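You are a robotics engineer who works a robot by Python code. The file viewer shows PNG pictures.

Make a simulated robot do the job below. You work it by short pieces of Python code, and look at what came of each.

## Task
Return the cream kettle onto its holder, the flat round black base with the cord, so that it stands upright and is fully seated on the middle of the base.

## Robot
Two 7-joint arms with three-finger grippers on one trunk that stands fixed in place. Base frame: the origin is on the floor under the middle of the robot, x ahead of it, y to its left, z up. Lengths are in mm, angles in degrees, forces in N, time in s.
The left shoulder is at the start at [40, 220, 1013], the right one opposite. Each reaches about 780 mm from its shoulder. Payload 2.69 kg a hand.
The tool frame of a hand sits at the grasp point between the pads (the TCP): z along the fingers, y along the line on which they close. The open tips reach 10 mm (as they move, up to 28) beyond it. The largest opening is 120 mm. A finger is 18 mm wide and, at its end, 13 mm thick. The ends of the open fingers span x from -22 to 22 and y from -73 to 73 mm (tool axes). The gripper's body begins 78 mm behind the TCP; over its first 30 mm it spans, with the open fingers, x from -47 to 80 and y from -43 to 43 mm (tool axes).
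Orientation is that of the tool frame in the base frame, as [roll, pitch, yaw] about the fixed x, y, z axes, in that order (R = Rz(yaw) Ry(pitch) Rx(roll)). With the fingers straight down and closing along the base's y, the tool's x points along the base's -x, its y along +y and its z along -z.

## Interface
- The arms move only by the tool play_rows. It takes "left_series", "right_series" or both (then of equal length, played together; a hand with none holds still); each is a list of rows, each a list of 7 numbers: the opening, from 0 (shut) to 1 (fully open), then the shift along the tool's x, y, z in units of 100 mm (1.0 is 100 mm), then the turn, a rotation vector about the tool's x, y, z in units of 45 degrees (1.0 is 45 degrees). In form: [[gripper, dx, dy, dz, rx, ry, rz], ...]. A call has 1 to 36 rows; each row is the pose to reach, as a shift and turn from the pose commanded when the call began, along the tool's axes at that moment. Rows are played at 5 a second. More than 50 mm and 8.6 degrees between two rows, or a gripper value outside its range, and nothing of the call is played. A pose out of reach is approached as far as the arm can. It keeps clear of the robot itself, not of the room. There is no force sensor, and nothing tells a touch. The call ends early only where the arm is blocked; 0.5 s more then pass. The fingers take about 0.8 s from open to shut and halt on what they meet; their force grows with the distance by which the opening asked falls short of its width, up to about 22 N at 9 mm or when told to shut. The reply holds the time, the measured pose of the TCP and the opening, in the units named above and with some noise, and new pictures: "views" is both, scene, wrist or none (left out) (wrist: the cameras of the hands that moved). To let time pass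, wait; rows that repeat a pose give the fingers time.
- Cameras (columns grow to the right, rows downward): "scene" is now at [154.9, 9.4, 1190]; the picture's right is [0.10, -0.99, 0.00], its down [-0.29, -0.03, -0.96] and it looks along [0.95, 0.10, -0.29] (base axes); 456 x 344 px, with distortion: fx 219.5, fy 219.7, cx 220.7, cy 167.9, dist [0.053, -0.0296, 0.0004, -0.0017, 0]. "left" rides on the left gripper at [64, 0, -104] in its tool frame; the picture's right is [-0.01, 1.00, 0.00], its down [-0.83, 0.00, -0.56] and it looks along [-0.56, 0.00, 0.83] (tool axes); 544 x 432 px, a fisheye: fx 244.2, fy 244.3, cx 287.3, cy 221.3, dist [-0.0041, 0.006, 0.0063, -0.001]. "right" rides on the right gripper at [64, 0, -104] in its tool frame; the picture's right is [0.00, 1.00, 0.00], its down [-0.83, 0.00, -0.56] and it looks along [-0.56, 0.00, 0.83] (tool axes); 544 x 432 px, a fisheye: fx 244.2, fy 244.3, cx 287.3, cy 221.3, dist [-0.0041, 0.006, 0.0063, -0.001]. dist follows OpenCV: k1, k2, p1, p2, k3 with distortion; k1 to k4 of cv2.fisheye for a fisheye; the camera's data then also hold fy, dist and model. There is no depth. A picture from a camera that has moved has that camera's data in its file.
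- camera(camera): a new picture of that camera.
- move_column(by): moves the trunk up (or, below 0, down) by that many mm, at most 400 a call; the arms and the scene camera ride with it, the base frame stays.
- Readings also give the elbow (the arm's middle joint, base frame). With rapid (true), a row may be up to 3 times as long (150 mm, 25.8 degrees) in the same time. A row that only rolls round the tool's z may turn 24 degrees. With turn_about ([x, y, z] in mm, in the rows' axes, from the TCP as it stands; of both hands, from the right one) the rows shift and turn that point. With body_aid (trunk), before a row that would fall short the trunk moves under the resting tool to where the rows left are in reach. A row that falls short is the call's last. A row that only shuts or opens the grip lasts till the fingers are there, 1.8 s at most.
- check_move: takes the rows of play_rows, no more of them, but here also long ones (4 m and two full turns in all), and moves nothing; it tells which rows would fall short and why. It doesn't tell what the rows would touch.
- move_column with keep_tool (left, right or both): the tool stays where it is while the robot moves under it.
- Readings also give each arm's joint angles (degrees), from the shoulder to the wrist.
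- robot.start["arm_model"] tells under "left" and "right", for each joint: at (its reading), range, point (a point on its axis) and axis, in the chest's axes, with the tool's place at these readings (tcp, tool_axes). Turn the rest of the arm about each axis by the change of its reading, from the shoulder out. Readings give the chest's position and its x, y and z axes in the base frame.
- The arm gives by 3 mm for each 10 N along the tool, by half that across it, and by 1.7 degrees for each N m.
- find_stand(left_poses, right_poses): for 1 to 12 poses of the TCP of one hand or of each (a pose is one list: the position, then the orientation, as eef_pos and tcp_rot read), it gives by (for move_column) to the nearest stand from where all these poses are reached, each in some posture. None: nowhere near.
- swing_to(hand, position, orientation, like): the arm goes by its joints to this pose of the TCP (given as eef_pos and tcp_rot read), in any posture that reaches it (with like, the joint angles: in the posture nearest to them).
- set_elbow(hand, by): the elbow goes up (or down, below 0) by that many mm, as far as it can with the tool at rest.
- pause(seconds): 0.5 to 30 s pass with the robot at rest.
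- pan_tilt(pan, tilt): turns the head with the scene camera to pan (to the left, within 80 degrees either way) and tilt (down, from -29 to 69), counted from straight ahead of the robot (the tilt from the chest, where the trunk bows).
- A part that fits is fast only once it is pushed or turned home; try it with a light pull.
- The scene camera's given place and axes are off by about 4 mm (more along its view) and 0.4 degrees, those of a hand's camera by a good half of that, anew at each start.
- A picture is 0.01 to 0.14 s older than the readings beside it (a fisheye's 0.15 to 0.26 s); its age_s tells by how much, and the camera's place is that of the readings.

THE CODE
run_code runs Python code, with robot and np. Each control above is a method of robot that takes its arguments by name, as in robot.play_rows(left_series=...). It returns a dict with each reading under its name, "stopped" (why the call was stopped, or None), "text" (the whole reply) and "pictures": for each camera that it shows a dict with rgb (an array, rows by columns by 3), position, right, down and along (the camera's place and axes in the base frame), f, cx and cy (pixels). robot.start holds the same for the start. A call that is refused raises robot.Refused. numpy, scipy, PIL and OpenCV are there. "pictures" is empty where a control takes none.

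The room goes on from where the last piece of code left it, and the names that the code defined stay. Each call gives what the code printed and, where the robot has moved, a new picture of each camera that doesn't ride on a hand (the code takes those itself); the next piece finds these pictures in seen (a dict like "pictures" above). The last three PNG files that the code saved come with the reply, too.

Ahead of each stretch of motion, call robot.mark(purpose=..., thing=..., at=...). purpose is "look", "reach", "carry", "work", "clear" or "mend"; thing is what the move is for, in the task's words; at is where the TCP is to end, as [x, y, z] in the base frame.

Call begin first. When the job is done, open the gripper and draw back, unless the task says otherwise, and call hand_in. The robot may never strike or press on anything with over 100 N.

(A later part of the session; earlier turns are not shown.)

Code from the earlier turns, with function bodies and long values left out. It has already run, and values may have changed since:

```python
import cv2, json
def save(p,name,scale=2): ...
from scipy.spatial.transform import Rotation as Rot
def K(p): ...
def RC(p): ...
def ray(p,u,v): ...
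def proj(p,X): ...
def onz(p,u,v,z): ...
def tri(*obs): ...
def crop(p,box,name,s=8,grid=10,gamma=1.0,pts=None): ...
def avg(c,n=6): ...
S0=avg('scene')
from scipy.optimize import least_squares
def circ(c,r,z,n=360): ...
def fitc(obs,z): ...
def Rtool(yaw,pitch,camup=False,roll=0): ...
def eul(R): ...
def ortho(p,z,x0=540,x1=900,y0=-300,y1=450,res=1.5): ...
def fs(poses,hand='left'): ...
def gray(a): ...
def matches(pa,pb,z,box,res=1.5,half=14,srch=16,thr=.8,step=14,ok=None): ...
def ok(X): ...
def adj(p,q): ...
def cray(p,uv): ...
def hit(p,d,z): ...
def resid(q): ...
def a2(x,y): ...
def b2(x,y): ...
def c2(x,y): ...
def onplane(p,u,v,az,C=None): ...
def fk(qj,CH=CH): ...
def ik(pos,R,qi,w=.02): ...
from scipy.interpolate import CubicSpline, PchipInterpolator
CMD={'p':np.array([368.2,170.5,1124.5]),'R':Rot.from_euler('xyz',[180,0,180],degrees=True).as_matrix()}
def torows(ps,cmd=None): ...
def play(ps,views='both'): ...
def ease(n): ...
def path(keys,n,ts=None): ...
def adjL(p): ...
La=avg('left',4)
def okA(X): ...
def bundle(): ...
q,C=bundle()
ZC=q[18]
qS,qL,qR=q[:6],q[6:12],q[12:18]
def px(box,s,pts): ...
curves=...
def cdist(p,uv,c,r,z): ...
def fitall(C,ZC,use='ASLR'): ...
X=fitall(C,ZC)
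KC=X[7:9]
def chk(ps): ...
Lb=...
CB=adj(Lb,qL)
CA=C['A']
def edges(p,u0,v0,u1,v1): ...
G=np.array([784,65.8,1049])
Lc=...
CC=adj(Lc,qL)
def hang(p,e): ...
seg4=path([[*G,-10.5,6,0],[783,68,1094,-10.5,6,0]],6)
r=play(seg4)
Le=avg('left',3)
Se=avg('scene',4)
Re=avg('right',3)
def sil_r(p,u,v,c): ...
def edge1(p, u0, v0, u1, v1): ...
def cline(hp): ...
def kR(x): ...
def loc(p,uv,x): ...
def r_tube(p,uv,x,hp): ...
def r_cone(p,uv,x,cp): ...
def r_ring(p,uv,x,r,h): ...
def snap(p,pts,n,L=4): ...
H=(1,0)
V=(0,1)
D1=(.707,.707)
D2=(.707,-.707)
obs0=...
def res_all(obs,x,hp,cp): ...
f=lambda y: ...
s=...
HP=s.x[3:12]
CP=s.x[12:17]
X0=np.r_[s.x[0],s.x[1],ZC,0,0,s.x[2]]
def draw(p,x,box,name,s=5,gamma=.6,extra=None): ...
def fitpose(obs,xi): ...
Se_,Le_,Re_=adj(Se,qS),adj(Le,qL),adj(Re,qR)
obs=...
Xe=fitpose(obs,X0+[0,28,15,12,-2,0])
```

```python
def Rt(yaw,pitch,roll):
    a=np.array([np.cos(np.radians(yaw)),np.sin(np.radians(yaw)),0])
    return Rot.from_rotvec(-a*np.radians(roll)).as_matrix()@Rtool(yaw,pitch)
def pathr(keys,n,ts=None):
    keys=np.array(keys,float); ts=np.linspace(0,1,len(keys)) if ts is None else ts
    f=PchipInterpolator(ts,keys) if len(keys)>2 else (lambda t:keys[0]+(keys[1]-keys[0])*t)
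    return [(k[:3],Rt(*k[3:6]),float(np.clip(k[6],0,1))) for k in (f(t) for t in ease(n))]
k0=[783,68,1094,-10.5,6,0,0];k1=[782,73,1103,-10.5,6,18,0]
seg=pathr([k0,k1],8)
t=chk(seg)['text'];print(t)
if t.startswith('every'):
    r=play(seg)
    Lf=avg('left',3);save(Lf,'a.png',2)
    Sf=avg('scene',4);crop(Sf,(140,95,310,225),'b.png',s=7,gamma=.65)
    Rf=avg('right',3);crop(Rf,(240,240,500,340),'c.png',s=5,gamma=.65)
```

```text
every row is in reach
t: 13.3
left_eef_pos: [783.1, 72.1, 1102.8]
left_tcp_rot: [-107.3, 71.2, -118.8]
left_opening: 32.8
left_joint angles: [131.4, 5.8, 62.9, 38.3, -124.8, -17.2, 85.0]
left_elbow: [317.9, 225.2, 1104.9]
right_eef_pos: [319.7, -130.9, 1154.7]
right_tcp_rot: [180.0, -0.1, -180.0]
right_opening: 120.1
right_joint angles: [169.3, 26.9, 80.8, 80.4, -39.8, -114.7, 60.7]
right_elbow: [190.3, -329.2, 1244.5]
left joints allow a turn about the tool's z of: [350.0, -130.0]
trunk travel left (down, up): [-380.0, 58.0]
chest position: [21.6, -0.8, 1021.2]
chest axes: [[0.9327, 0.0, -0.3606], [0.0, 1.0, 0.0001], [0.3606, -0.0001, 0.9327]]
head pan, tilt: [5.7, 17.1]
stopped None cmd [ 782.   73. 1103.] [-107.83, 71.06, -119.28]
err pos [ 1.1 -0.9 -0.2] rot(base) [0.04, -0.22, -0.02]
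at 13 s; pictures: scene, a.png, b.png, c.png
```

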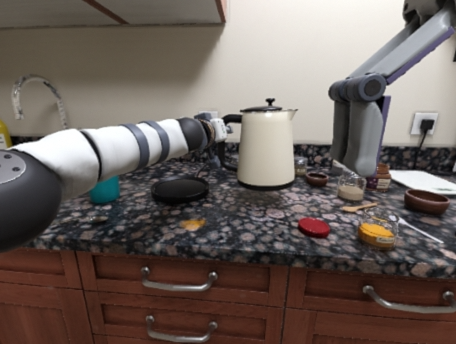

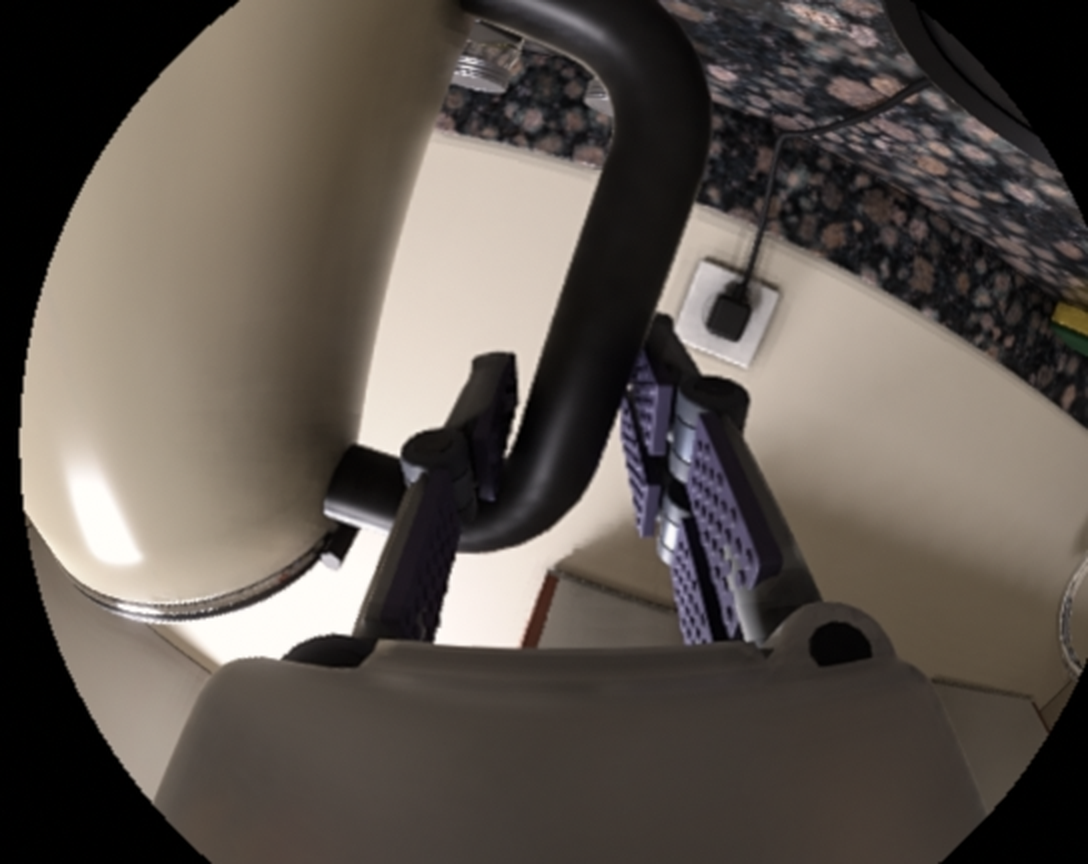

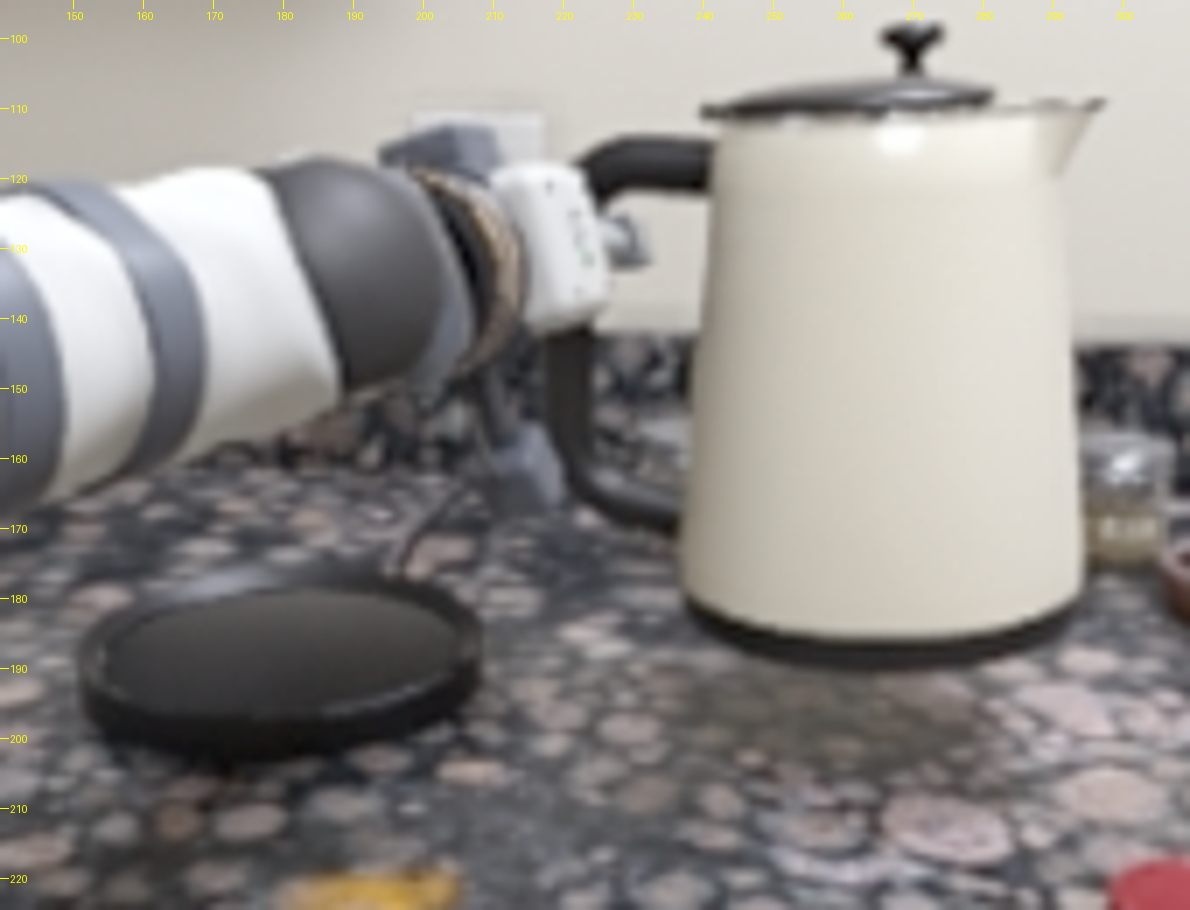

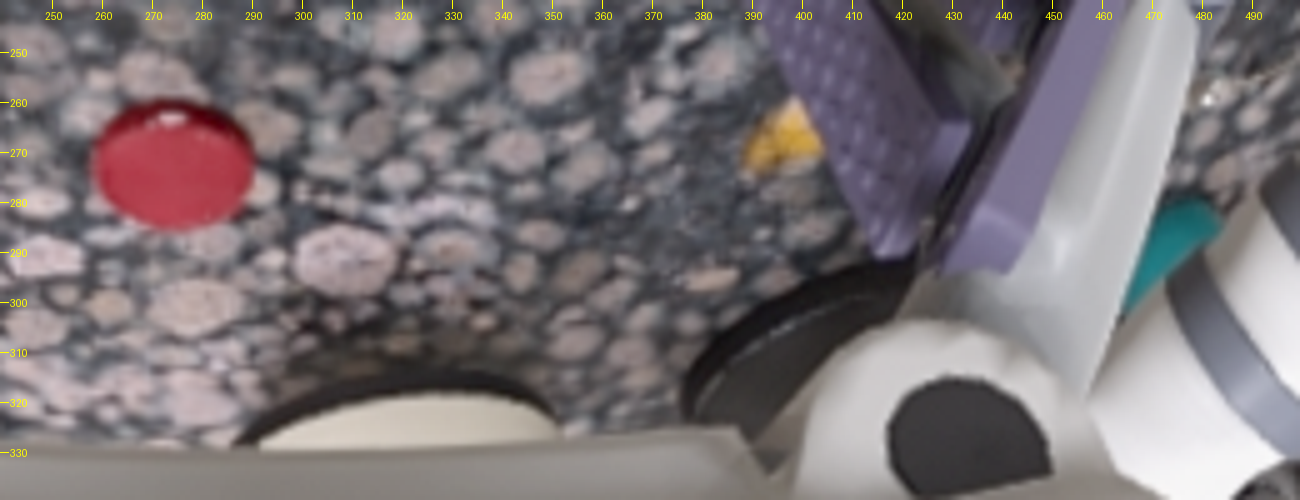

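```python
def autoobs(p,x,L,excl=lambda u,v:False,kinds='tcr',hs=(25,50,75,100,125,150,170)):
    # predicted outline points, snapped to the picture's edges
    R=kR(x);o=R.T@(p['position']-x[:3]);W=lambda Q:np.atleast_2d(Q)@R.T+x[:3];obs=[]
    def add(kind,items):
        uv=[]
        for Q,n in items:
            a=proj(p,W(Q))[0];b=proj(p,W(Q+n*.5))[0];d=(b-a)/np.linalg.norm(b-a)
            h,w=p['rgb'].shape[:2]
            if not(L+1<a[0]<w-L-1 and L+1<a[1]<h-L-1) or excl(*a): continue
            if p['model']=='fisheye' and np.hypot(a[0]-p['cx'],a[1]-p['cy'])>268: continue
            uv.append(edge1(p,*(a-L*d),*(a+L*d)))
        if uv: obs.append((p,kind,uv))
    a0=np.arctan2(o[1],o[0]);dist=np.hypot(o[0],o[1])
    if 'c' in kinds:
        it=[]
        for h in hs:
            rr=CP[0]+CP[1]*h/100+CP[2]*(h/100)**2
            for sgn in(1,-1):
                a=a0+sgn*np.arccos(np.clip((rr+.1*(h-o[2]))/dist,-1,1));n=np.array([np.cos(a),np.sin(a),0]);it.append((rr*n+[0,0,h],n))
        add('c',it)
    if 'r' in kinds:
        add('r',[(np.array([CP[3]*np.cos(a),CP[3]*np.sin(a),CP[4]]),np.array([0,0,1.])) for a in a0+np.radians(np.arange(-54,55,9))])
    if 't' in kinds:
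        c=cline(HP);it=[]
        for i in range(25,len(c)-12,10):
            t=c[i+1]-c[i-1];n=np.cross(t,c[i]-o);n/=np.linalg.norm(n)
            it+=[(c[i]+HP[8]*n,n),(c[i]-HP[8]*n,-n)]
        add('t',it)
    return obs
def showobs(obs,p,box,name,s=4,gamma=.6):
    crop(p,box,name,s=s,gamma=gamma,pts=[a for q_,k,uv in obs if q_ is p for a in uv])
def Tof(r): return np.array(r['left_eef_pos']),Rot.from_euler('xyz',r['left_tcp_rot'],degrees=True).as_matrix()
def xof(pos,R):
    z=R[:,2];ax=np.cross([0,0,1],z);rv=ax/max(np.linalg.norm(ax),1e-9)*np.arccos(z[2]);Rz=Rot.from_rotvec(rv).as_matrix().T@R
    return np.r_[pos,np.degrees(rv[:2]),np.degrees(np.arctan2(Rz[1,0],Rz[0,0]))]
def rel(x,T): return T[1].T@(x[:3]-T[0]),T[1].T@kR(x)
def pred(rl,T): return xof(T[0]+T[1]@rl[0],T[1]@rl[1])
# refine the model on the upright views, with more outline points
exL=lambda u,v:(v>150 and u>322) or (u>186 and u<262 and v>172) or v>315 or (u>165 and u<235 and v>290)
obs0=[o for o in obs0 if o[1]!='t']+autoobs(CB,X0,4,exL,'t')+autoobs(CC,X0,5,exL,'t')+autoobs(CA,X0,3,lambda u,v:(u<246 and v>170) or (v<168 and v>112 and u>286),'t')
f=lambda y:res_all(obs0,np.r_[y[0],y[1],ZC,0,0,y[2]],y[3:12],y[12:17])
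s=least_squares(f,np.r_[X0[:2],X0[5],30,131,46,123,184,176,28,30,11.3,CP],loss='soft_l1',f_scale=.5,diff_step=2e-3)
print(s.x,np.sqrt(np.mean(s.fun**2)),np.median(np.abs(s.fun)));HP=s.x[3:12];CP=s.x[12:17];X0=np.r_[s.x[0],s.x[1],ZC,0,0,s.x[2]]
Te=(np.array([783.7,68,1093.8]),Rot.from_euler('xyz',[174.8,84.1,164.7],degrees=True).as_matrix());Tf=Tof(r)
Xf=pred(rel(Xe,Te),Tf);print('pred',Xf)
Sf_,Lf_,Rf_=adj(Sf,qS),adj(Lf,qL),adj(Rf,qR)
exG=lambda u,v:(v>150 and u>305 and v<205) or (u>198 and u<262 and v>172 and v<270) or v>315 or (u>165 and u<235 and v>268) or (u>165 and u<200 and v>215 and v<226)
for it in range(2):
    obs=autoobs(Sf_,Xf,3,kinds='cr')+autoobs(Lf_,Xf,6,exG,'ct')+autoobs(Rf_,Xf,3,lambda u,v:v>325,'r')
    Xf=fitpose(obs,Xf)
showobs(obs,Lf_,(0,0,420,340),'a.png',3);draw(Sf_,Xf,(195,90,305,200),'b.png',s=9)
RL=rel(Xf,Tf);print(RL[0])
```

```text
[764.5 -58.2  79.8  31.1 130.8  47.  121.8 184.6 177.1  27.5  32.2  11.5  79.3  -4.9  -2.8  78.3  14.6] 1.066201978625476 0.5027564459770664
pred [754.4 -62.7 975.5  -4.7   1.9  79.4]
pose [754.4 -59.2 971.4  -3.6   1.3  77.9] rms 1.64 tilt 3.8 lowest [779.8  10.2 966.5] ZC 910.5
pose [752.9 -60.  970.8  -3.9   2.3  79.2] rms 0.89 tilt 4.5 lowest [789.5   4.  965. ] ZC 910.5
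[167.  -88.2  11.5]
at 13 s; pictures: a.png, b.png
```

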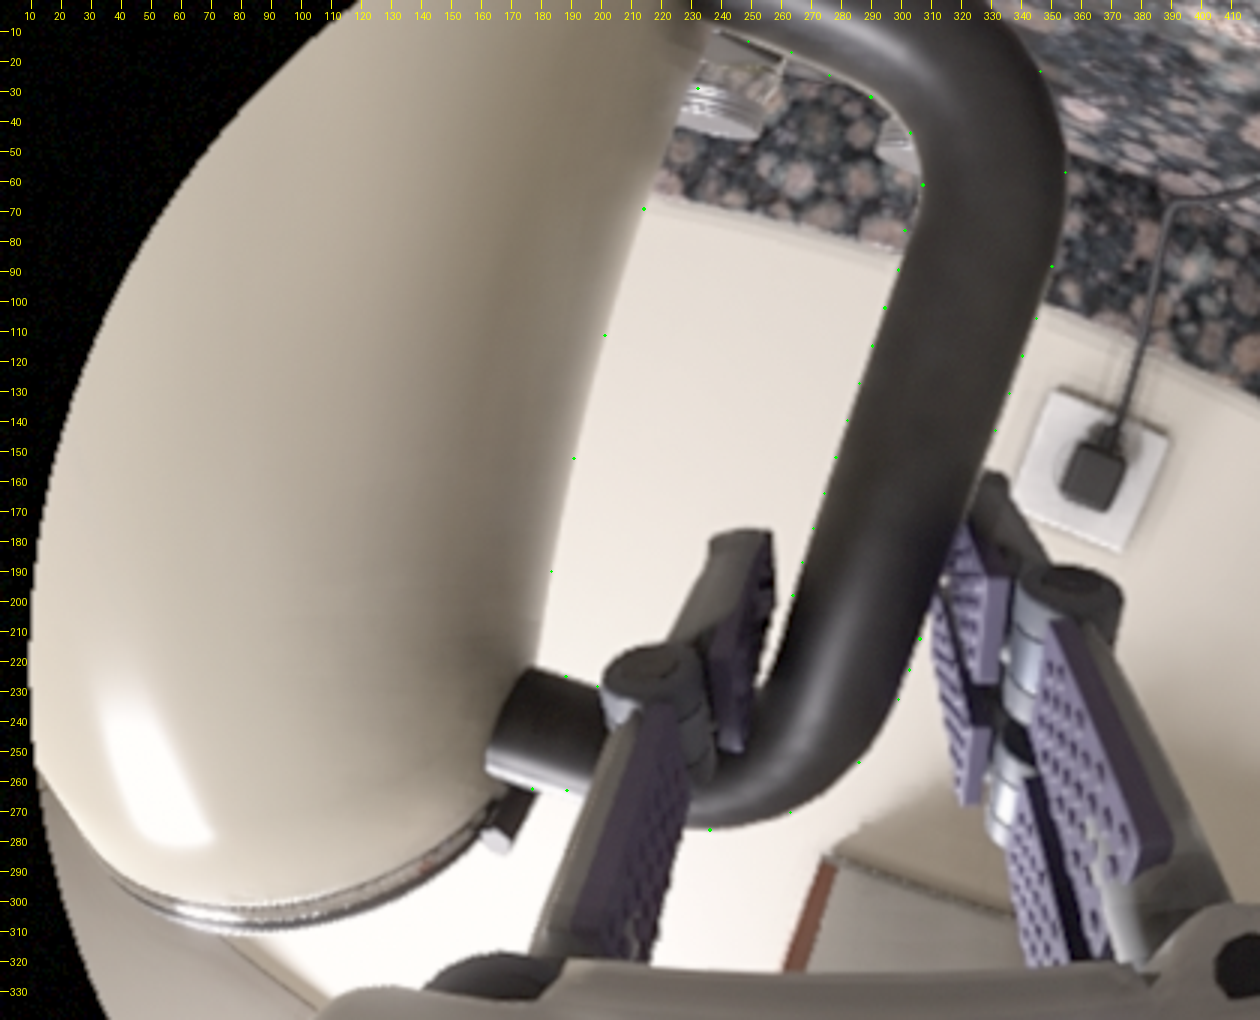

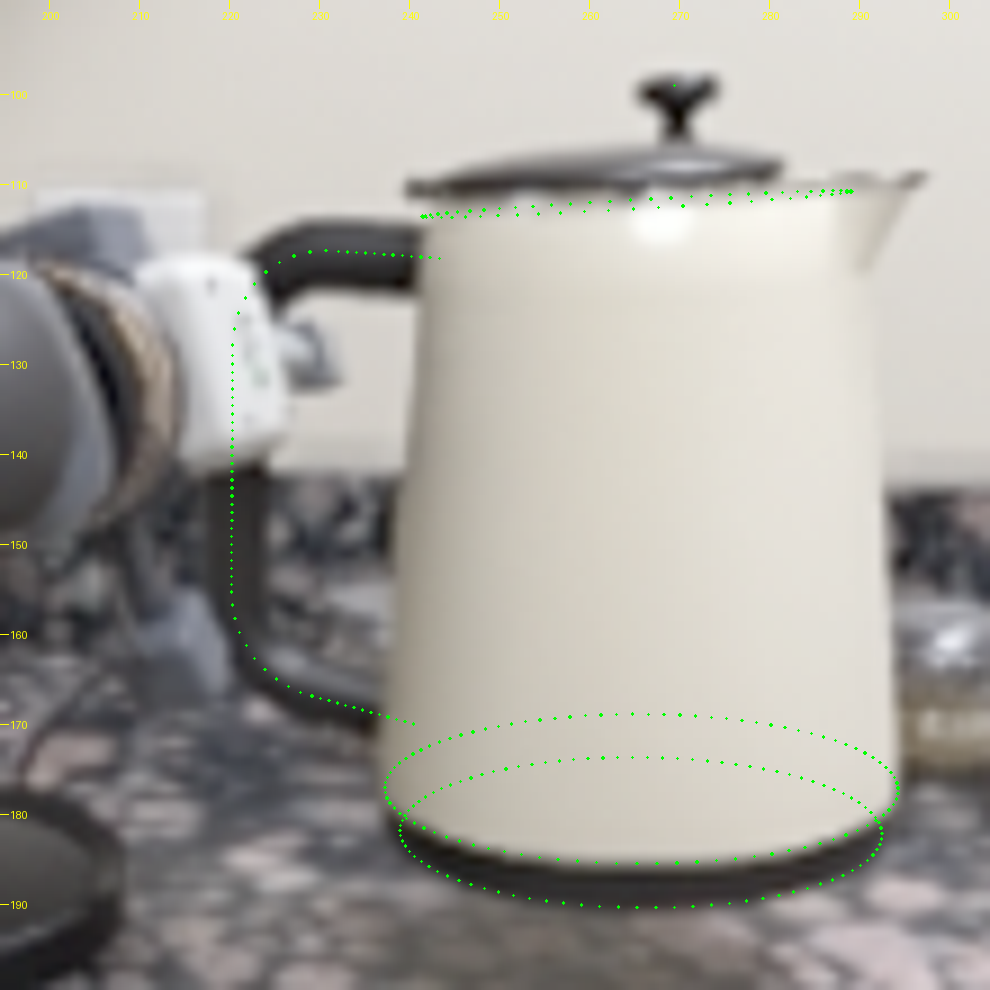

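```python
from scipy.spatial.transform import Slerp
def hand_for(x,rl):
    R=kR(x)@rl[1].T;return x[:3]-R@rl[0],R
BC=np.array([792.5,200.3])
xc=pred(RL,(CMD['p'],CMD['R']))
keys=np.array([xc,[776,95,968,-1,.6,94],[*BC,946,0,0,104]]);f=PchipInterpolator([0,.55,1],keys)
seg=[(*hand_for(f(t),RL),0.) for t in ease(14)]
for p,R,g in seg[::3]+seg[-1:]: print(p,eul(R))
down=[(*hand_for(np.array([*BC,922,0,0,104]),RL),0.)]
t=chk(seg+down)['text'];print(t)
if t.startswith('every'):
    robot.mark(purpose='carry',thing='cream kettle',at=down[0][0].round().tolist())
    r=play(seg)
    Lg=avg('left',3);save(Lg,'a.png',2)
    Sg=avg('scene',6);crop(Sg,(110,95,250,215),'b.png',s=8,gamma=.55)
    Rg=avg('right',6);crop(Rg,(350,260,470,340),'c.png',s=9,gamma=.55)
```

```text
[ 781.1   84.2 1103.7] [-108.04, 71.37, -118.39]
[ 776.5  140.4 1106.6] [-108.61, 72.89, -113.44]
[ 771.   210.2 1107.8] [-108.37, 74.41, -106.28]
[ 766.6  272.9 1101.7] [-107.62, 75.3, -99.29]
[ 764.   314.6 1090.3] [-107.03, 75.68, -94.52]
[ 763.6  322.2 1087.8] [-106.96, 75.72, -93.7]
every row is in reach
t: 16.6
left_eef_pos: [763.5, 322.7, 1087.4]
left_tcp_rot: [-107.4, 75.6, -94.0]
left_opening: 34.5
left_joint angles: [134.4, 30.8, 62.6, 57.3, -150.4, -34.4, 100.6]
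left_elbow: [283.6, 346.9, 1101.5]
right_eef_pos: [319.6, -130.5, 1154.8]
right_tcp_rot: [180.0, -0.1, -180.0]
right_opening: 120.1
right_joint angles: [170.1, 26.7, 80.8, 79.8, -39.5, -115.2, 60.6]
right_elbow: [187.2, -325.1, 1239.5]
left joints allow a turn about the tool's z of: [360.0, -100.0]
trunk travel left (down, up): [-380.0, 58.0]
chest position: [23.5, -0.7, 1018.3]
chest axes: [[0.9297, -0.0001, -0.3683], [0.0, 1.0, -0.0003], [0.3683, 0.0003, 0.9297]]
head pan, tilt: [5.7, 17.1]
stopped None cmd [ 763.6  322.2 1087.8] [-106.96, 75.72, -93.7]
err pos [-0.1  0.5 -0.4] rot(base) [-0.11, 0.12, 0.12]
at 17 s; pictures: scene, a.png, b.png, c.png
```

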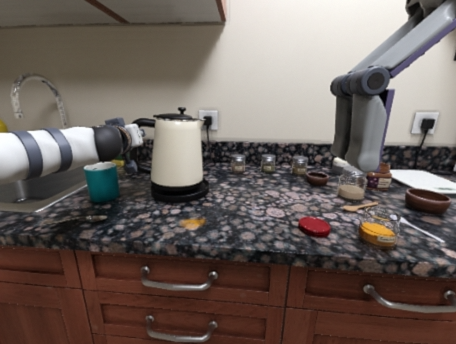

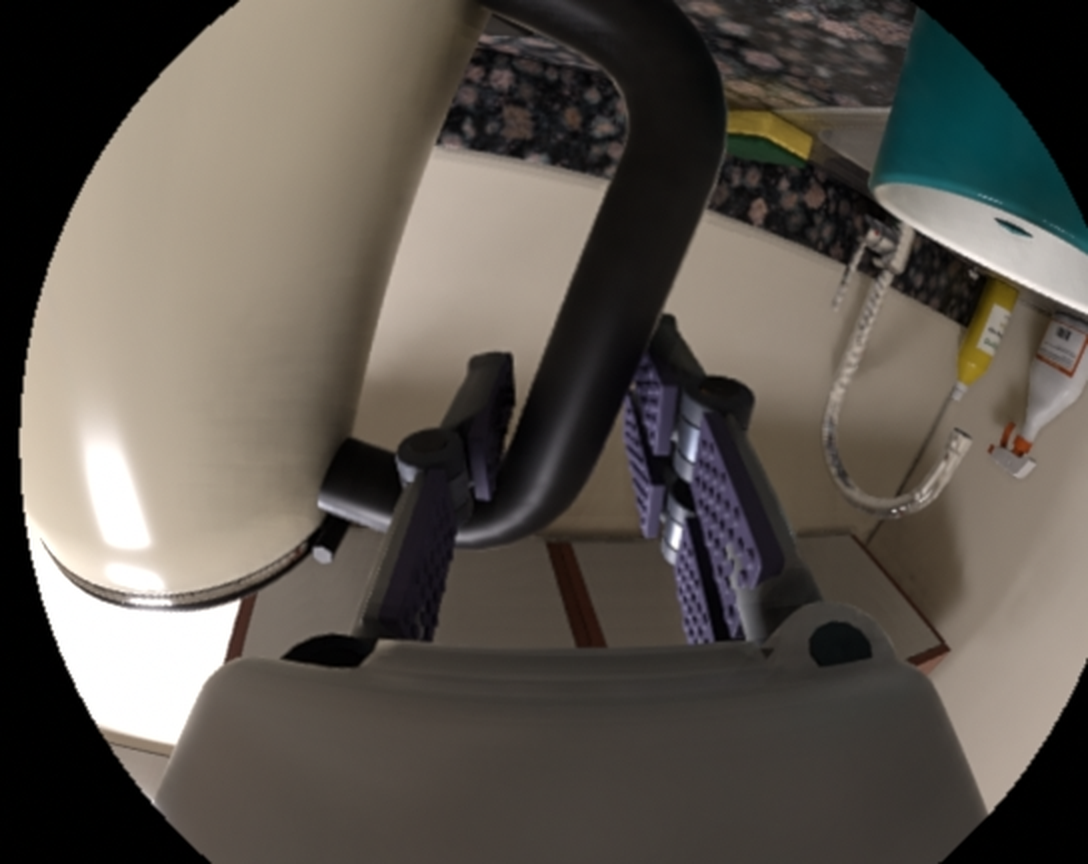

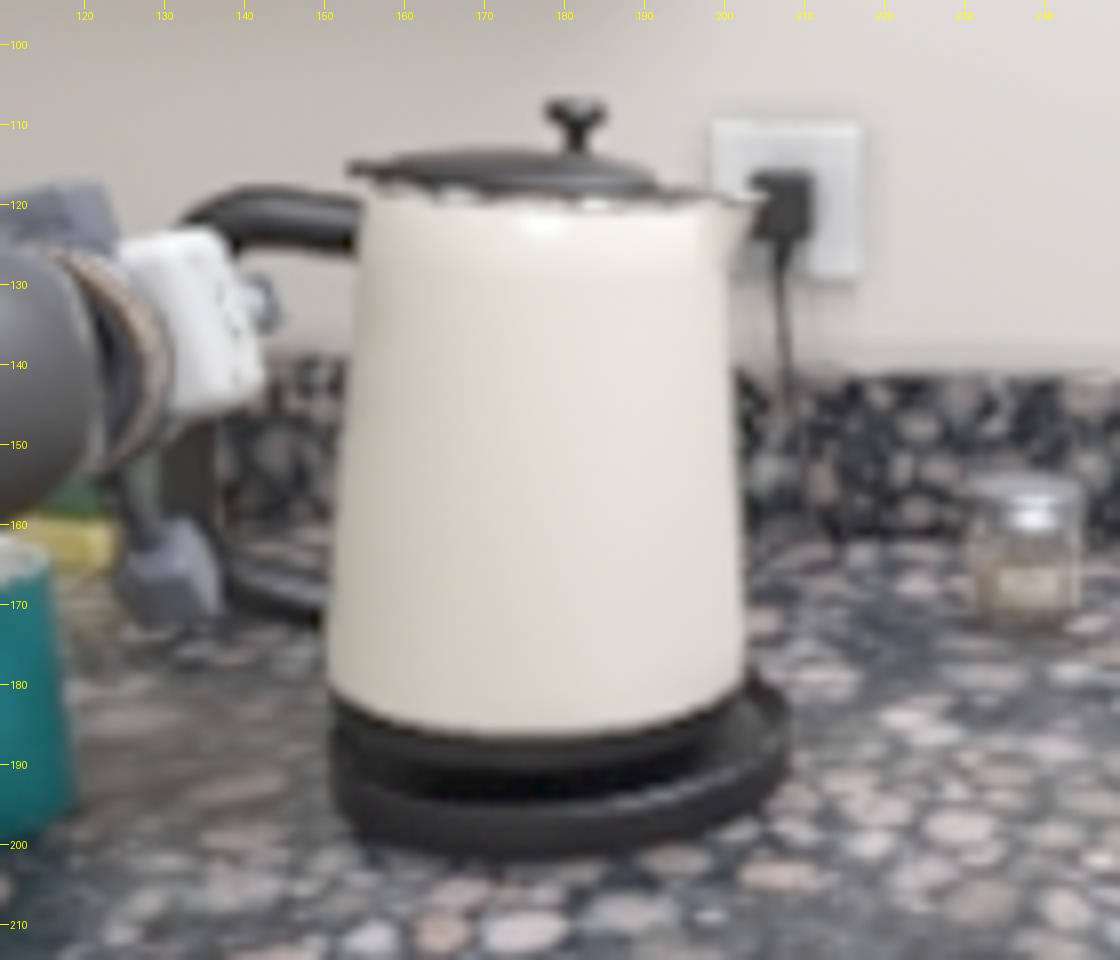

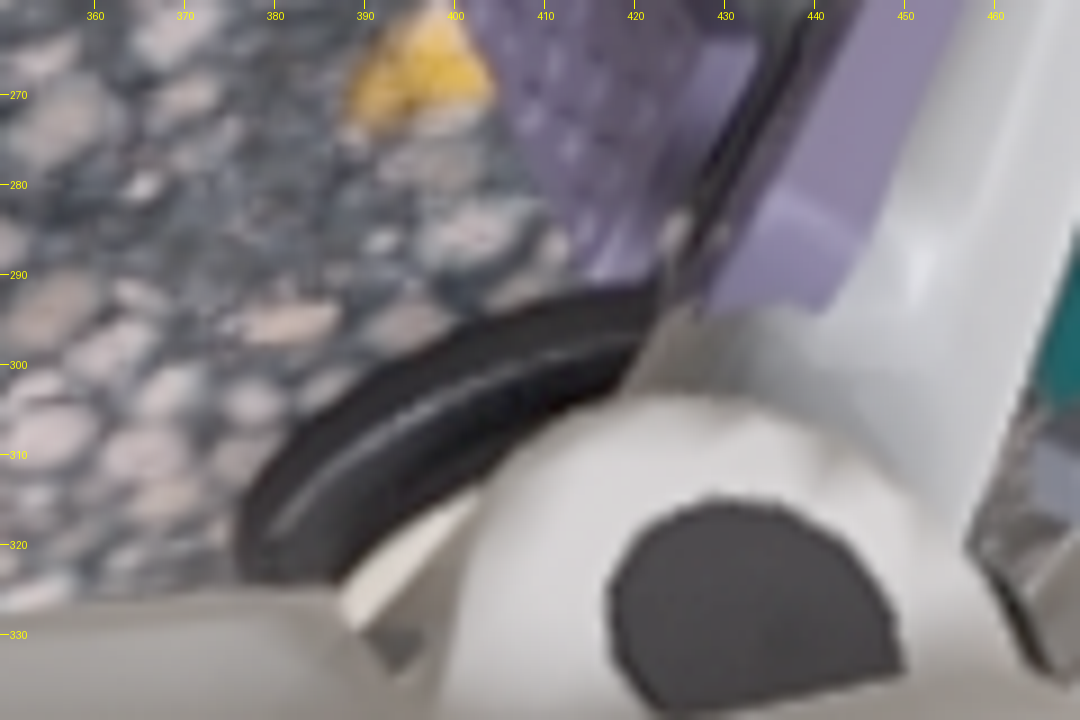

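```python
def relock(p,qi,ref,okf,box=(490,820,-320,400)):
    pa=adj(p,qi);m=matches(pa,ref,ZC,box,ok=okf,srch=8,thr=.8)
    Xw=np.array([onz(ref,*b,ZC) for a,b in m]);uv=np.array([a for a,b in m])
    s=least_squares(lambda d:np.r_[(proj(adj(pa,d),Xw)-uv).ravel()/.2,d/np.array([.5,.5,.5,.1,.1,.1])],np.zeros(6),loss='soft_l1')
    print(len(m),s.x.round(2).tolist());return adj(pa,s.x)
Sg_=relock(Sg,qS,C['S'],ok);Rg_=relock(Rg,qR,C['R'],lambda X:ok(X) and X[1]<110 and X[1]>-200);Lg_=adj(Lg,qL)
Tg_=Tof(r);Xg=pred(RL,Tg_);print('pred',Xg)
Xg=Xg+[0,7,-4,2.4,.5,0]
exG=lambda u,v:(v>150 and u>305 and v<205) or (u>195 and u<262 and v>172 and v<268) or v>315 or (u>150 and u<235 and v>266) or (u>160 and u<200 and v>212 and v<226)
for it in range(3):
    obs=autoobs(Sg_,Xg,2.5,kinds='cr')+autoobs(Lg_,Xg,7 if it==0 else 4,exG,'ct')+[(Rg_,'r',snap(Rg,[(390,323),(394,319),(399,315.5)],D1,2.5))]
    Xg=fitpose(obs,Xg)
print('S+R only');fitpose([o for o in obs if o[0] is not Lg_],Xg)
print('L only');fitpose([o for o in obs if o[0] is Lg_],Xg)
showobs(obs,Lg_,(0,0,420,340),'a.png',3)
draw(Sg_,Xg,(125,100,215,210),'b.png',s=10,gamma=.5,extra=np.vstack([circ(X[:2],X[3],X[4],120),circ(X[:2],X[2],ZC,120)]))
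```

```text
163 [0.05, -0.08, 0.04, -0.02, 0.01, -0.0]
82 [-0.46, 0.32, 0.88, -0.03, -0.11, -0.02]
pred [792.4 200.6 945.8  -0.1   0.1 104.1]
pose [787.7 207.2 941.    2.5   2.  102.5] rms 1.26 tilt 3.3 lowest [833.7 149.4 936.8] ZC 910.5
pose [789.  207.3 940.9   2.5   1.5 102.6] rms 0.87 tilt 3.0 lowest [827.7 144.3 937. ] ZC 910.5
pose [788.4 207.4 940.9   2.6   1.8 102.6] rms 0.83 tilt 3.2 lowest [830.3 146.6 936.8] ZC 910.5
S+R only
pose [ 787.2  207.5  943.6    3.5    0.4 -387.2] rms 0.45 tilt 3.5 lowest [794.6 134.  939.1] ZC 910.5
L only
pose [790.8 208.4 939.5   3.    0.5 102.3] rms 1.01 tilt 3.1 lowest [802.7 135.5 935.5] ZC 910.5
at 17 s; pictures: a.png, b.png
```

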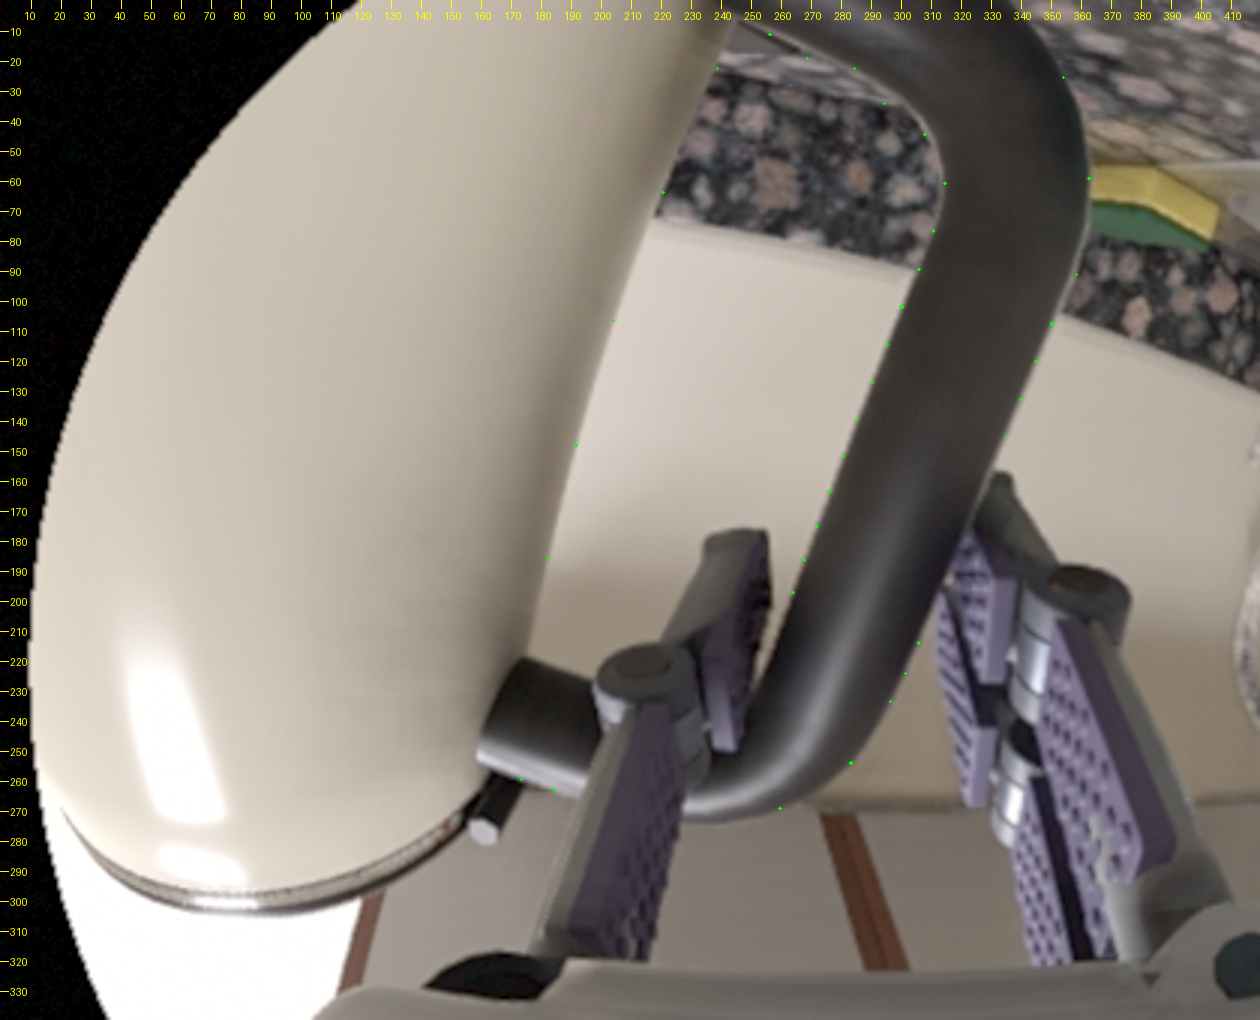

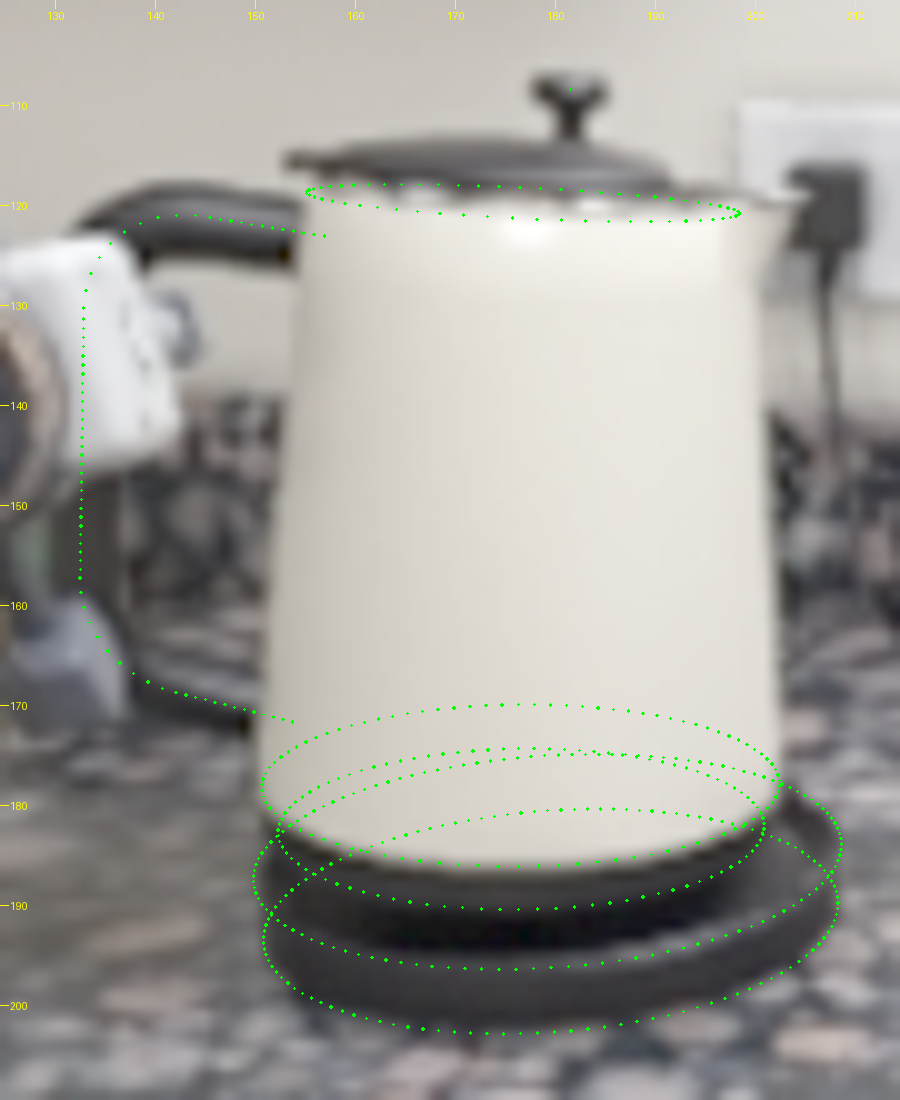

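```python
Xg=np.array([789,207.6,941,3.0,1.0,102.5]);RL=rel(Xg,Tg_)
xc=pred(RL,(CMD['p'],CMD['R']))
keys=np.array([xc,[792,199.3,936,-.4,0,102.5],[792,199,923,-.5,0,102.5]]);f=PchipInterpolator([0,.5,1],keys)
seg=[(*hand_for(f(t),RL),0.) for t in ease(8)]
for p,R,g in seg: print(p,eul(R))
robot.mark(purpose='carry',thing='cream kettle',at=seg[-1][0].round().tolist())
r=play(seg)
Lh=avg('left',3);Sh=avg('scene',6);Rh=avg('right',6)
Sh_=relock(Sh,qS,C['S'],ok);Rh_=relock(Rh,qR,C['R'],lambda X:ok(X) and X[1]<110 and X[1]>-200);Lh_=adj(Lh,qL)
Th=Tof(r);Xh=pred(RL,Th);print('pred',Xh)
for it in range(2):
    obs=autoobs(Sh_,Xh,2.5,kinds='cr')+autoobs(Lh_,Xh,6 if it==0 else 4,exG,'ct')+autoobs(Rh_,Xh,3,lambda u,v:v>324 or u+v>714,'r')
    Xh=fitpose(obs,Xh)
print('S+R only');fitpose([o for o in obs if o[0] is not Lh_],Xh)
print('L only');fitpose([o for o in obs if o[0] is Lh_],Xh)
save(Lh,'a.png',2);crop(Sh,(125,100,215,210),'b.png',s=10,gamma=.5);crop(Rh,(350,260,470,340),'c.png',s=9,gamma=.55)
```

```text
[ 763.7  322.4 1085.8] [-106.0, 74.95, -92.74]
[ 763.8  322.6 1082.4] [-104.78, 73.83, -91.52]
[ 763.9  322.8 1078.3] [-103.76, 72.75, -90.51]
[ 764.   322.9 1074.8] [-103.35, 72.24, -90.11]
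[ 764.   322.8 1071.7] [-103.35, 72.18, -90.11]
[ 764.   322.8 1067.8] [-103.35, 72.15, -90.11]
[ 764.   322.8 1064.1] [-103.35, 72.14, -90.1]
[ 764.   322.8 1061.6] [-103.35, 72.14, -90.1]
t: 18.5
left_eef_pos: [763.6, 323.9, 1066.5]
left_tcp_rot: [-101.3, 71.7, -88.2]
left_opening: 34.5
left_joint angles: [130.9, 32.5, 65.0, 59.2, -157.5, -35.0, 109.0]
left_elbow: [289.0, 354.4, 1087.6]
right_eef_pos: [318.5, -130.9, 1155.0]
right_tcp_rot: [180.0, 0.0, -180.0]
right_opening: 120.1
right_joint angles: [170.0, 26.7, 80.7, 79.9, -39.6, -115.1, 60.6]
right_elbow: [187.2, -325.1, 1239.5]
left joints allow a turn about the tool's z of: [360.0, -90.0]
trunk travel left (down, up): [-380.0, 58.0]
chest position: [21.6, 0.7, 1019.0]
chest axes: [[0.9305, -0.0001, -0.3662], [0.0, 1.0, -0.0002], [0.3662, 0.0002, 0.9305]]
head pan, tilt: [5.7, 17.1]
stopped None cmd [ 764.   322.8 1061.6] [-103.35, 72.14, -90.1]
err pos [-0.4  1.1  4.9] rot(base) [-0.43, -0.64, -0.05]
163 [0.18, 0.06, 0.34, -0.0, -0.0, -0.0]
82 [-0.7, 0.84, 0.7, -0.04, -0.09, -0.06]
pred [793.  199.  929.1  -0.9  -0.6 102.5]
pose [790.  198.7 928.9  -1.3   0.5 102.4] rms 1.23 tilt 1.4 lowest [816.1 267.9 927.1] ZC 910.5
pose [789.7 198.  928.9  -1.6   0.6 102.6] rms 0.92 tilt 1.7 lowest [814.3 267.7 926.6] ZC 910.5
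S+R only
pose [791.7 199.4 930.1  -0.8  -0.8 609.1] rms 0.47 tilt 1.1 lowest [740.3 252.6 928.6] ZC 910.5
L only
pose [790.7 198.6 927.6  -1.2  -0.7 101.6] rms 1.21 tilt 1.4 lowest [754.2 263.  925.8] ZC 910.5
at 18 s; pictures: scene, a.png, b.png, c.png
```

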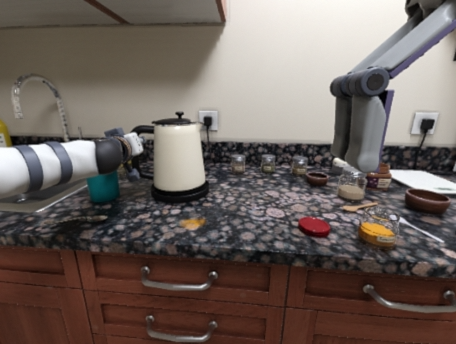

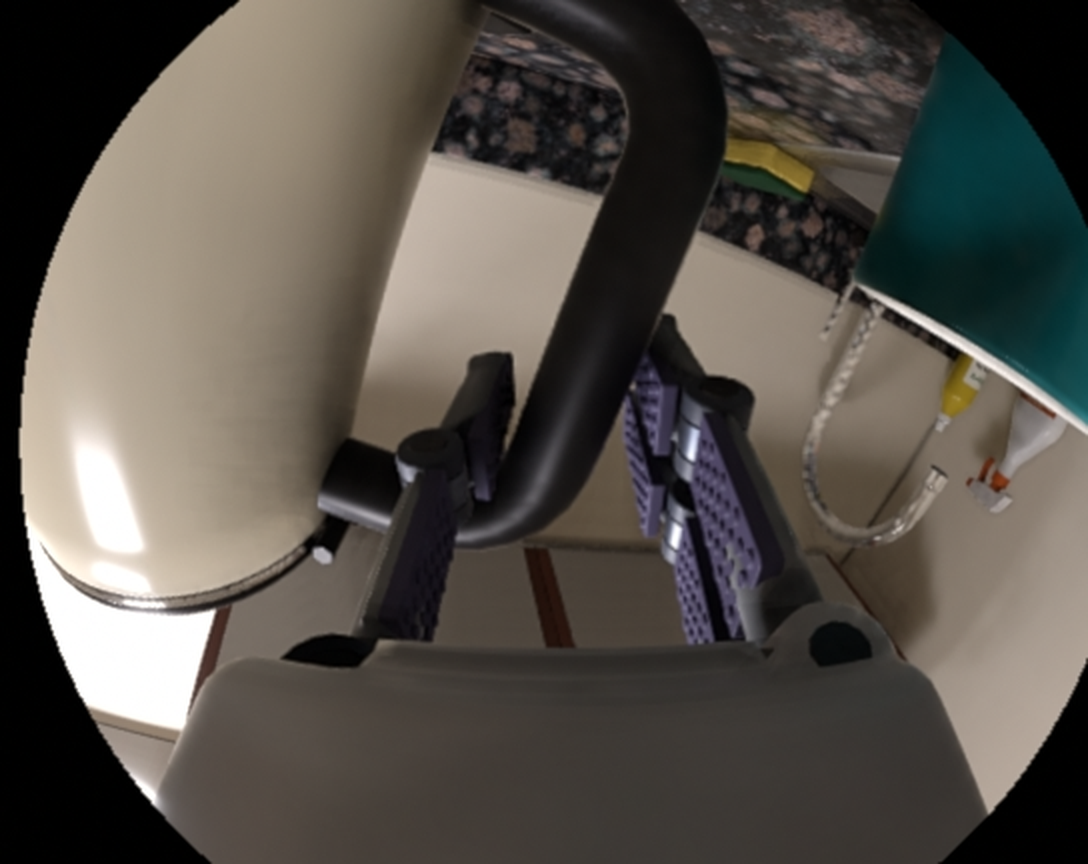

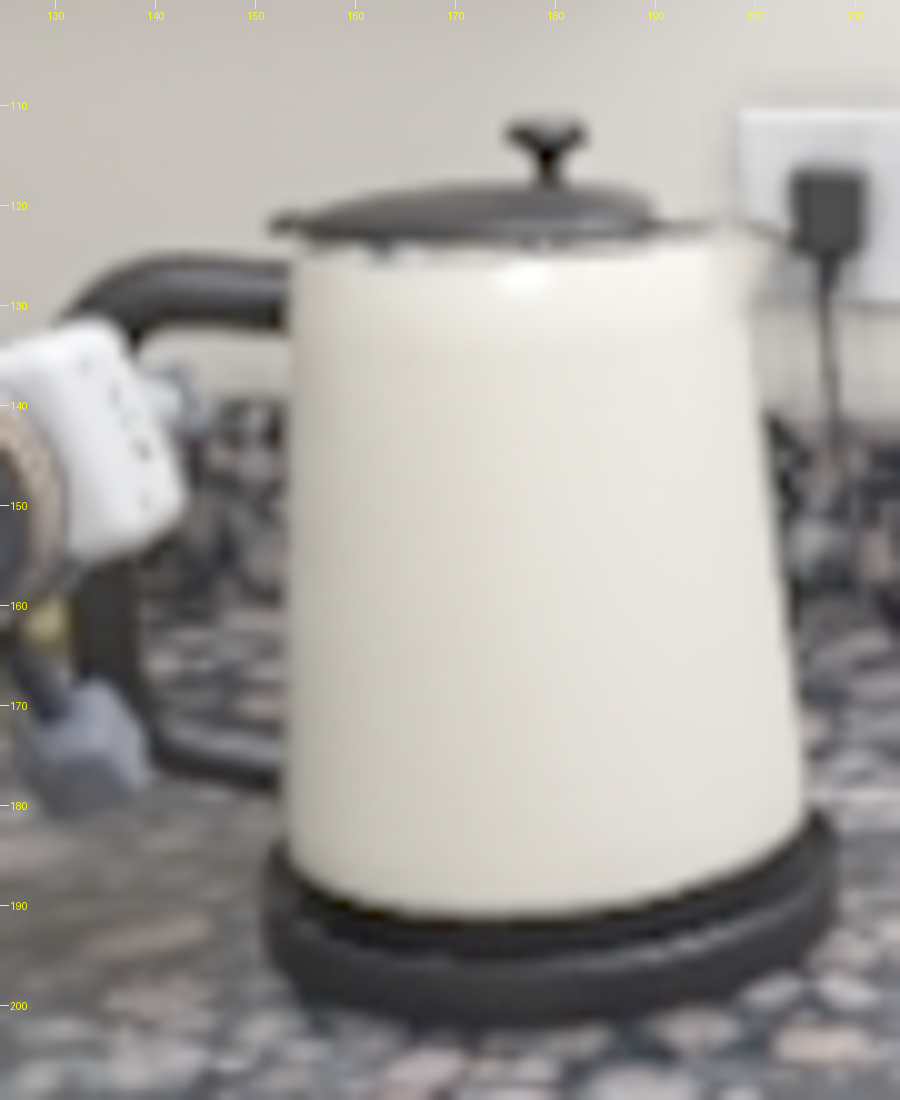

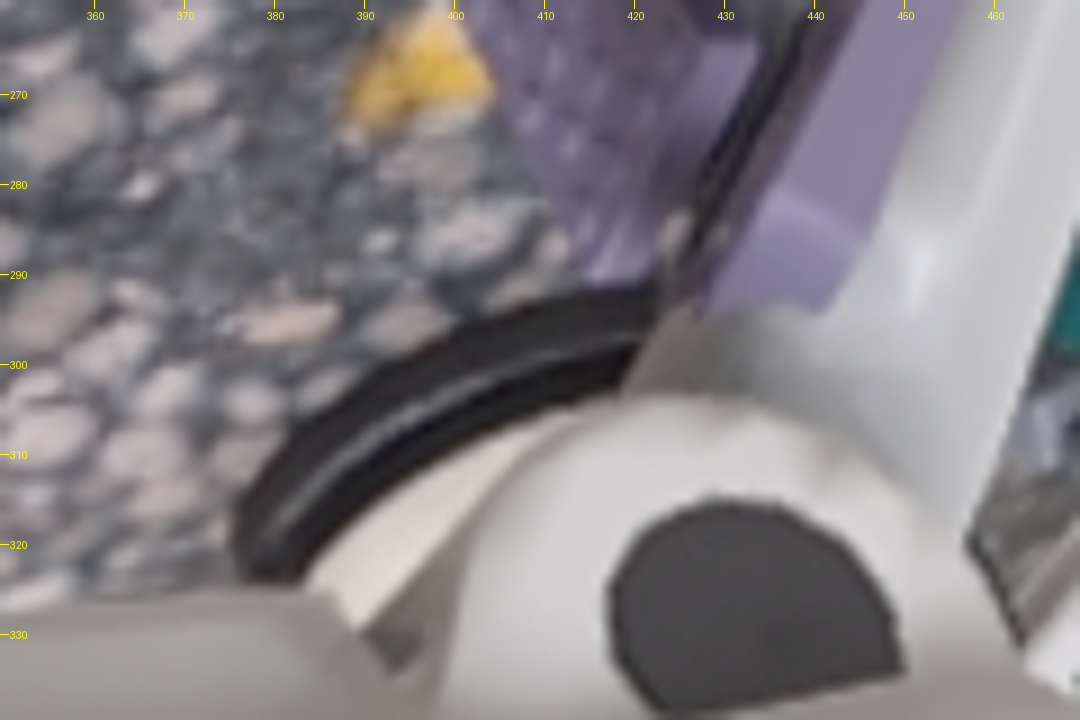

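```python
Xs=np.array([791,199,927.5,0,0,102.3])
def clear(p,R,w,x=Xs):
    def boxp(xr,yr,zr): 
        g=np.meshgrid(np.linspace(*xr,7),np.linspace(*yr,5),np.linspace(*zr,14));return np.c_[[a.ravel() for a in g]].T
    inner=np.vstack([boxp((-9,9),(-w/2-13,-w/2),(-20,26)),boxp((-10,10),(-w/2-22,-w/2-3),(-35,-16))]);outer=boxp((-22,22),(w/2,w/2+13),(-30,26))
    out=[]
    for B in(inner,outer):
        Q=((B@R.T+p)-x[:3])@kR(x);c=cline(HP)
        dt=np.sqrt(((Q[:,None]-c[None])**2).sum(2)).min()-HP[8];h=Q[:,2]/100
        out+=[dt,(np.hypot(Q[:,0],Q[:,1])-(CP[0]+CP[1]*h+CP[2]*h*h)).min()]
    return np.array(out)
print('now',clear(*Th,34.5,Xh))
zt=CMD['R'][:,2];yaw=np.degrees(np.arctan2(zt[1],zt[0]));pit=-np.degrees(np.arcsin(zt[2]));roll=np.degrees(Rot.from_matrix(Rtool(yaw,pit)@CMD['R'].T).magnitude());print(yaw,pit,roll)
kk=[*CMD['p'],yaw,pit,roll]
for rl_,dz,w in((roll,0,48),(12,0,48),(8,-2,46),(4,-3,44),(0,-3,44)):
    print(rl_,dz,w,clear(CMD['p']+[0,0,dz],Rt(yaw,pit,rl_),w))
```

```text
now [ 1.2 19.5 -2.5 65.3]
12.624613454132835 4.0622326130927675 17.410719423080728
17.410719423080728 0 48 [ 6.  14.7  4.6 72. ]
12 0 48 [ 7.6 13.8  7.3 74.8]
8 -2 46 [ 7.7 14.2  8.1 75.6]
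4 -3 44 [ 7.7 15.   8.8 76.3]
0 -3 44 [ 8.5 15.1 10.5 78.1]
at 18 s; pictures: none, as the robot has not moved
```

```python
p0=CMD['p'].copy();d=np.array([np.cos(np.radians(yaw)),np.sin(np.radians(yaw)),0])
robot.mark(purpose='clear',thing='cream kettle',at=[600,286,1105])
seg=[(p0,Rt(yaw,pit,17),.40),(p0,Rt(yaw,pit,15.5),.40),(p0,Rt(yaw,pit,13),.40),(p0+[0,0,-1],Rt(yaw,pit,11),.40)]
r=play(seg)
Li=avg('left',3);Si=avg('scene',6);Ri=avg('right',6)
Si_=relock(Si,qS,C['S'],ok);Ri_=relock(Ri,qR,C['R'],lambda X:ok(X) and X[1]<110 and X[1]>-200);Li_=adj(Li,qL)
Xi=Xs.copy()
exO=lambda u,v:(v>150 and u>318) or (u>180 and u<250 and v>172) or v>315 or (u>150 and u<235 and v>266)
for it in range(2):
    obs=autoobs(Si_,Xi,2.5,kinds='cr')+autoobs(Li_,Xi,6 if it==0 else 4,exO,'ct')+autoobs(Ri_,Xi,3,lambda u,v:v>324 or u+v>714,'r')
    Xi=fitpose(obs,Xi)
print('S+R only');fitpose([o for o in obs if o[0] is not Li_],Xi)
print('L only');fitpose([o for o in obs if o[0] is Li_],Xi)
save(Li,'a.png',2);crop(Si,(125,100,215,210),'b.png',s=10,gamma=.5)
```

```text
t: 20.2
left_eef_pos: [764.0, 322.2, 1062.3]
left_tcp_rot: [-109.4, 78.3, -97.4]
left_opening: 48.0
left_joint angles: [131.7, 32.0, 62.1, 59.0, -157.2, -33.5, 104.2]
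left_elbow: [290.4, 353.9, 1093.0]
right_eef_pos: [318.6, -131.1, 1154.9]
right_tcp_rot: [180.0, 0.0, -180.0]
right_opening: 120.1
right_joint angles: [170.1, 26.7, 80.8, 79.8, -39.5, -115.1, 60.6]
right_elbow: [187.2, -325.1, 1239.5]
left joints allow a turn about the tool's z of: [350.0, -90.0]
trunk travel left (down, up): [-380.0, 58.0]
chest position: [21.8, 0.5, 1018.6]
chest axes: [[0.9302, 0.0, -0.3672], [0.0, 1.0, 0.0], [0.3672, 0.0, 0.9302]]
head pan, tilt: [5.7, 17.1]
stopped None cmd [ 764.   322.8 1060.6] [-110.02, 78.28, -97.79]
err pos [-0.  -0.6  1.7] rot(base) [0.0, -0.13, -0.22]
163 [0.13, -0.01, -0.13, 0.0, -0.01, -0.0]
82 [-0.54, 0.38, 0.31, -0.03, -0.11, -0.03]
pose [787.2 196.2 927.4   0.    1.6 102.3] rms 1.3 tilt 1.6 lowest [861.1 194.1 925.4] ZC 910.5
pose [790.7 195.7 927.9  -0.3   0.3 102.3] rms 1.21 tilt 0.4 lowest [847.2 243.5 927.4] ZC 910.5
S+R only
pose [789.3 199.3 929.3   0.8  -0.4  99.7] rms 0.48 tilt 0.9 lowest [753.1 134.7 928.2] ZC 910.5
L only
pose [792.4 196.3 927.    0.2  -0.9 102. ] rms 1.18 tilt 0.9 lowest [720.  180.9 925.8] ZC 910.5
at 20 s; pictures: scene, a.png, b.png
```

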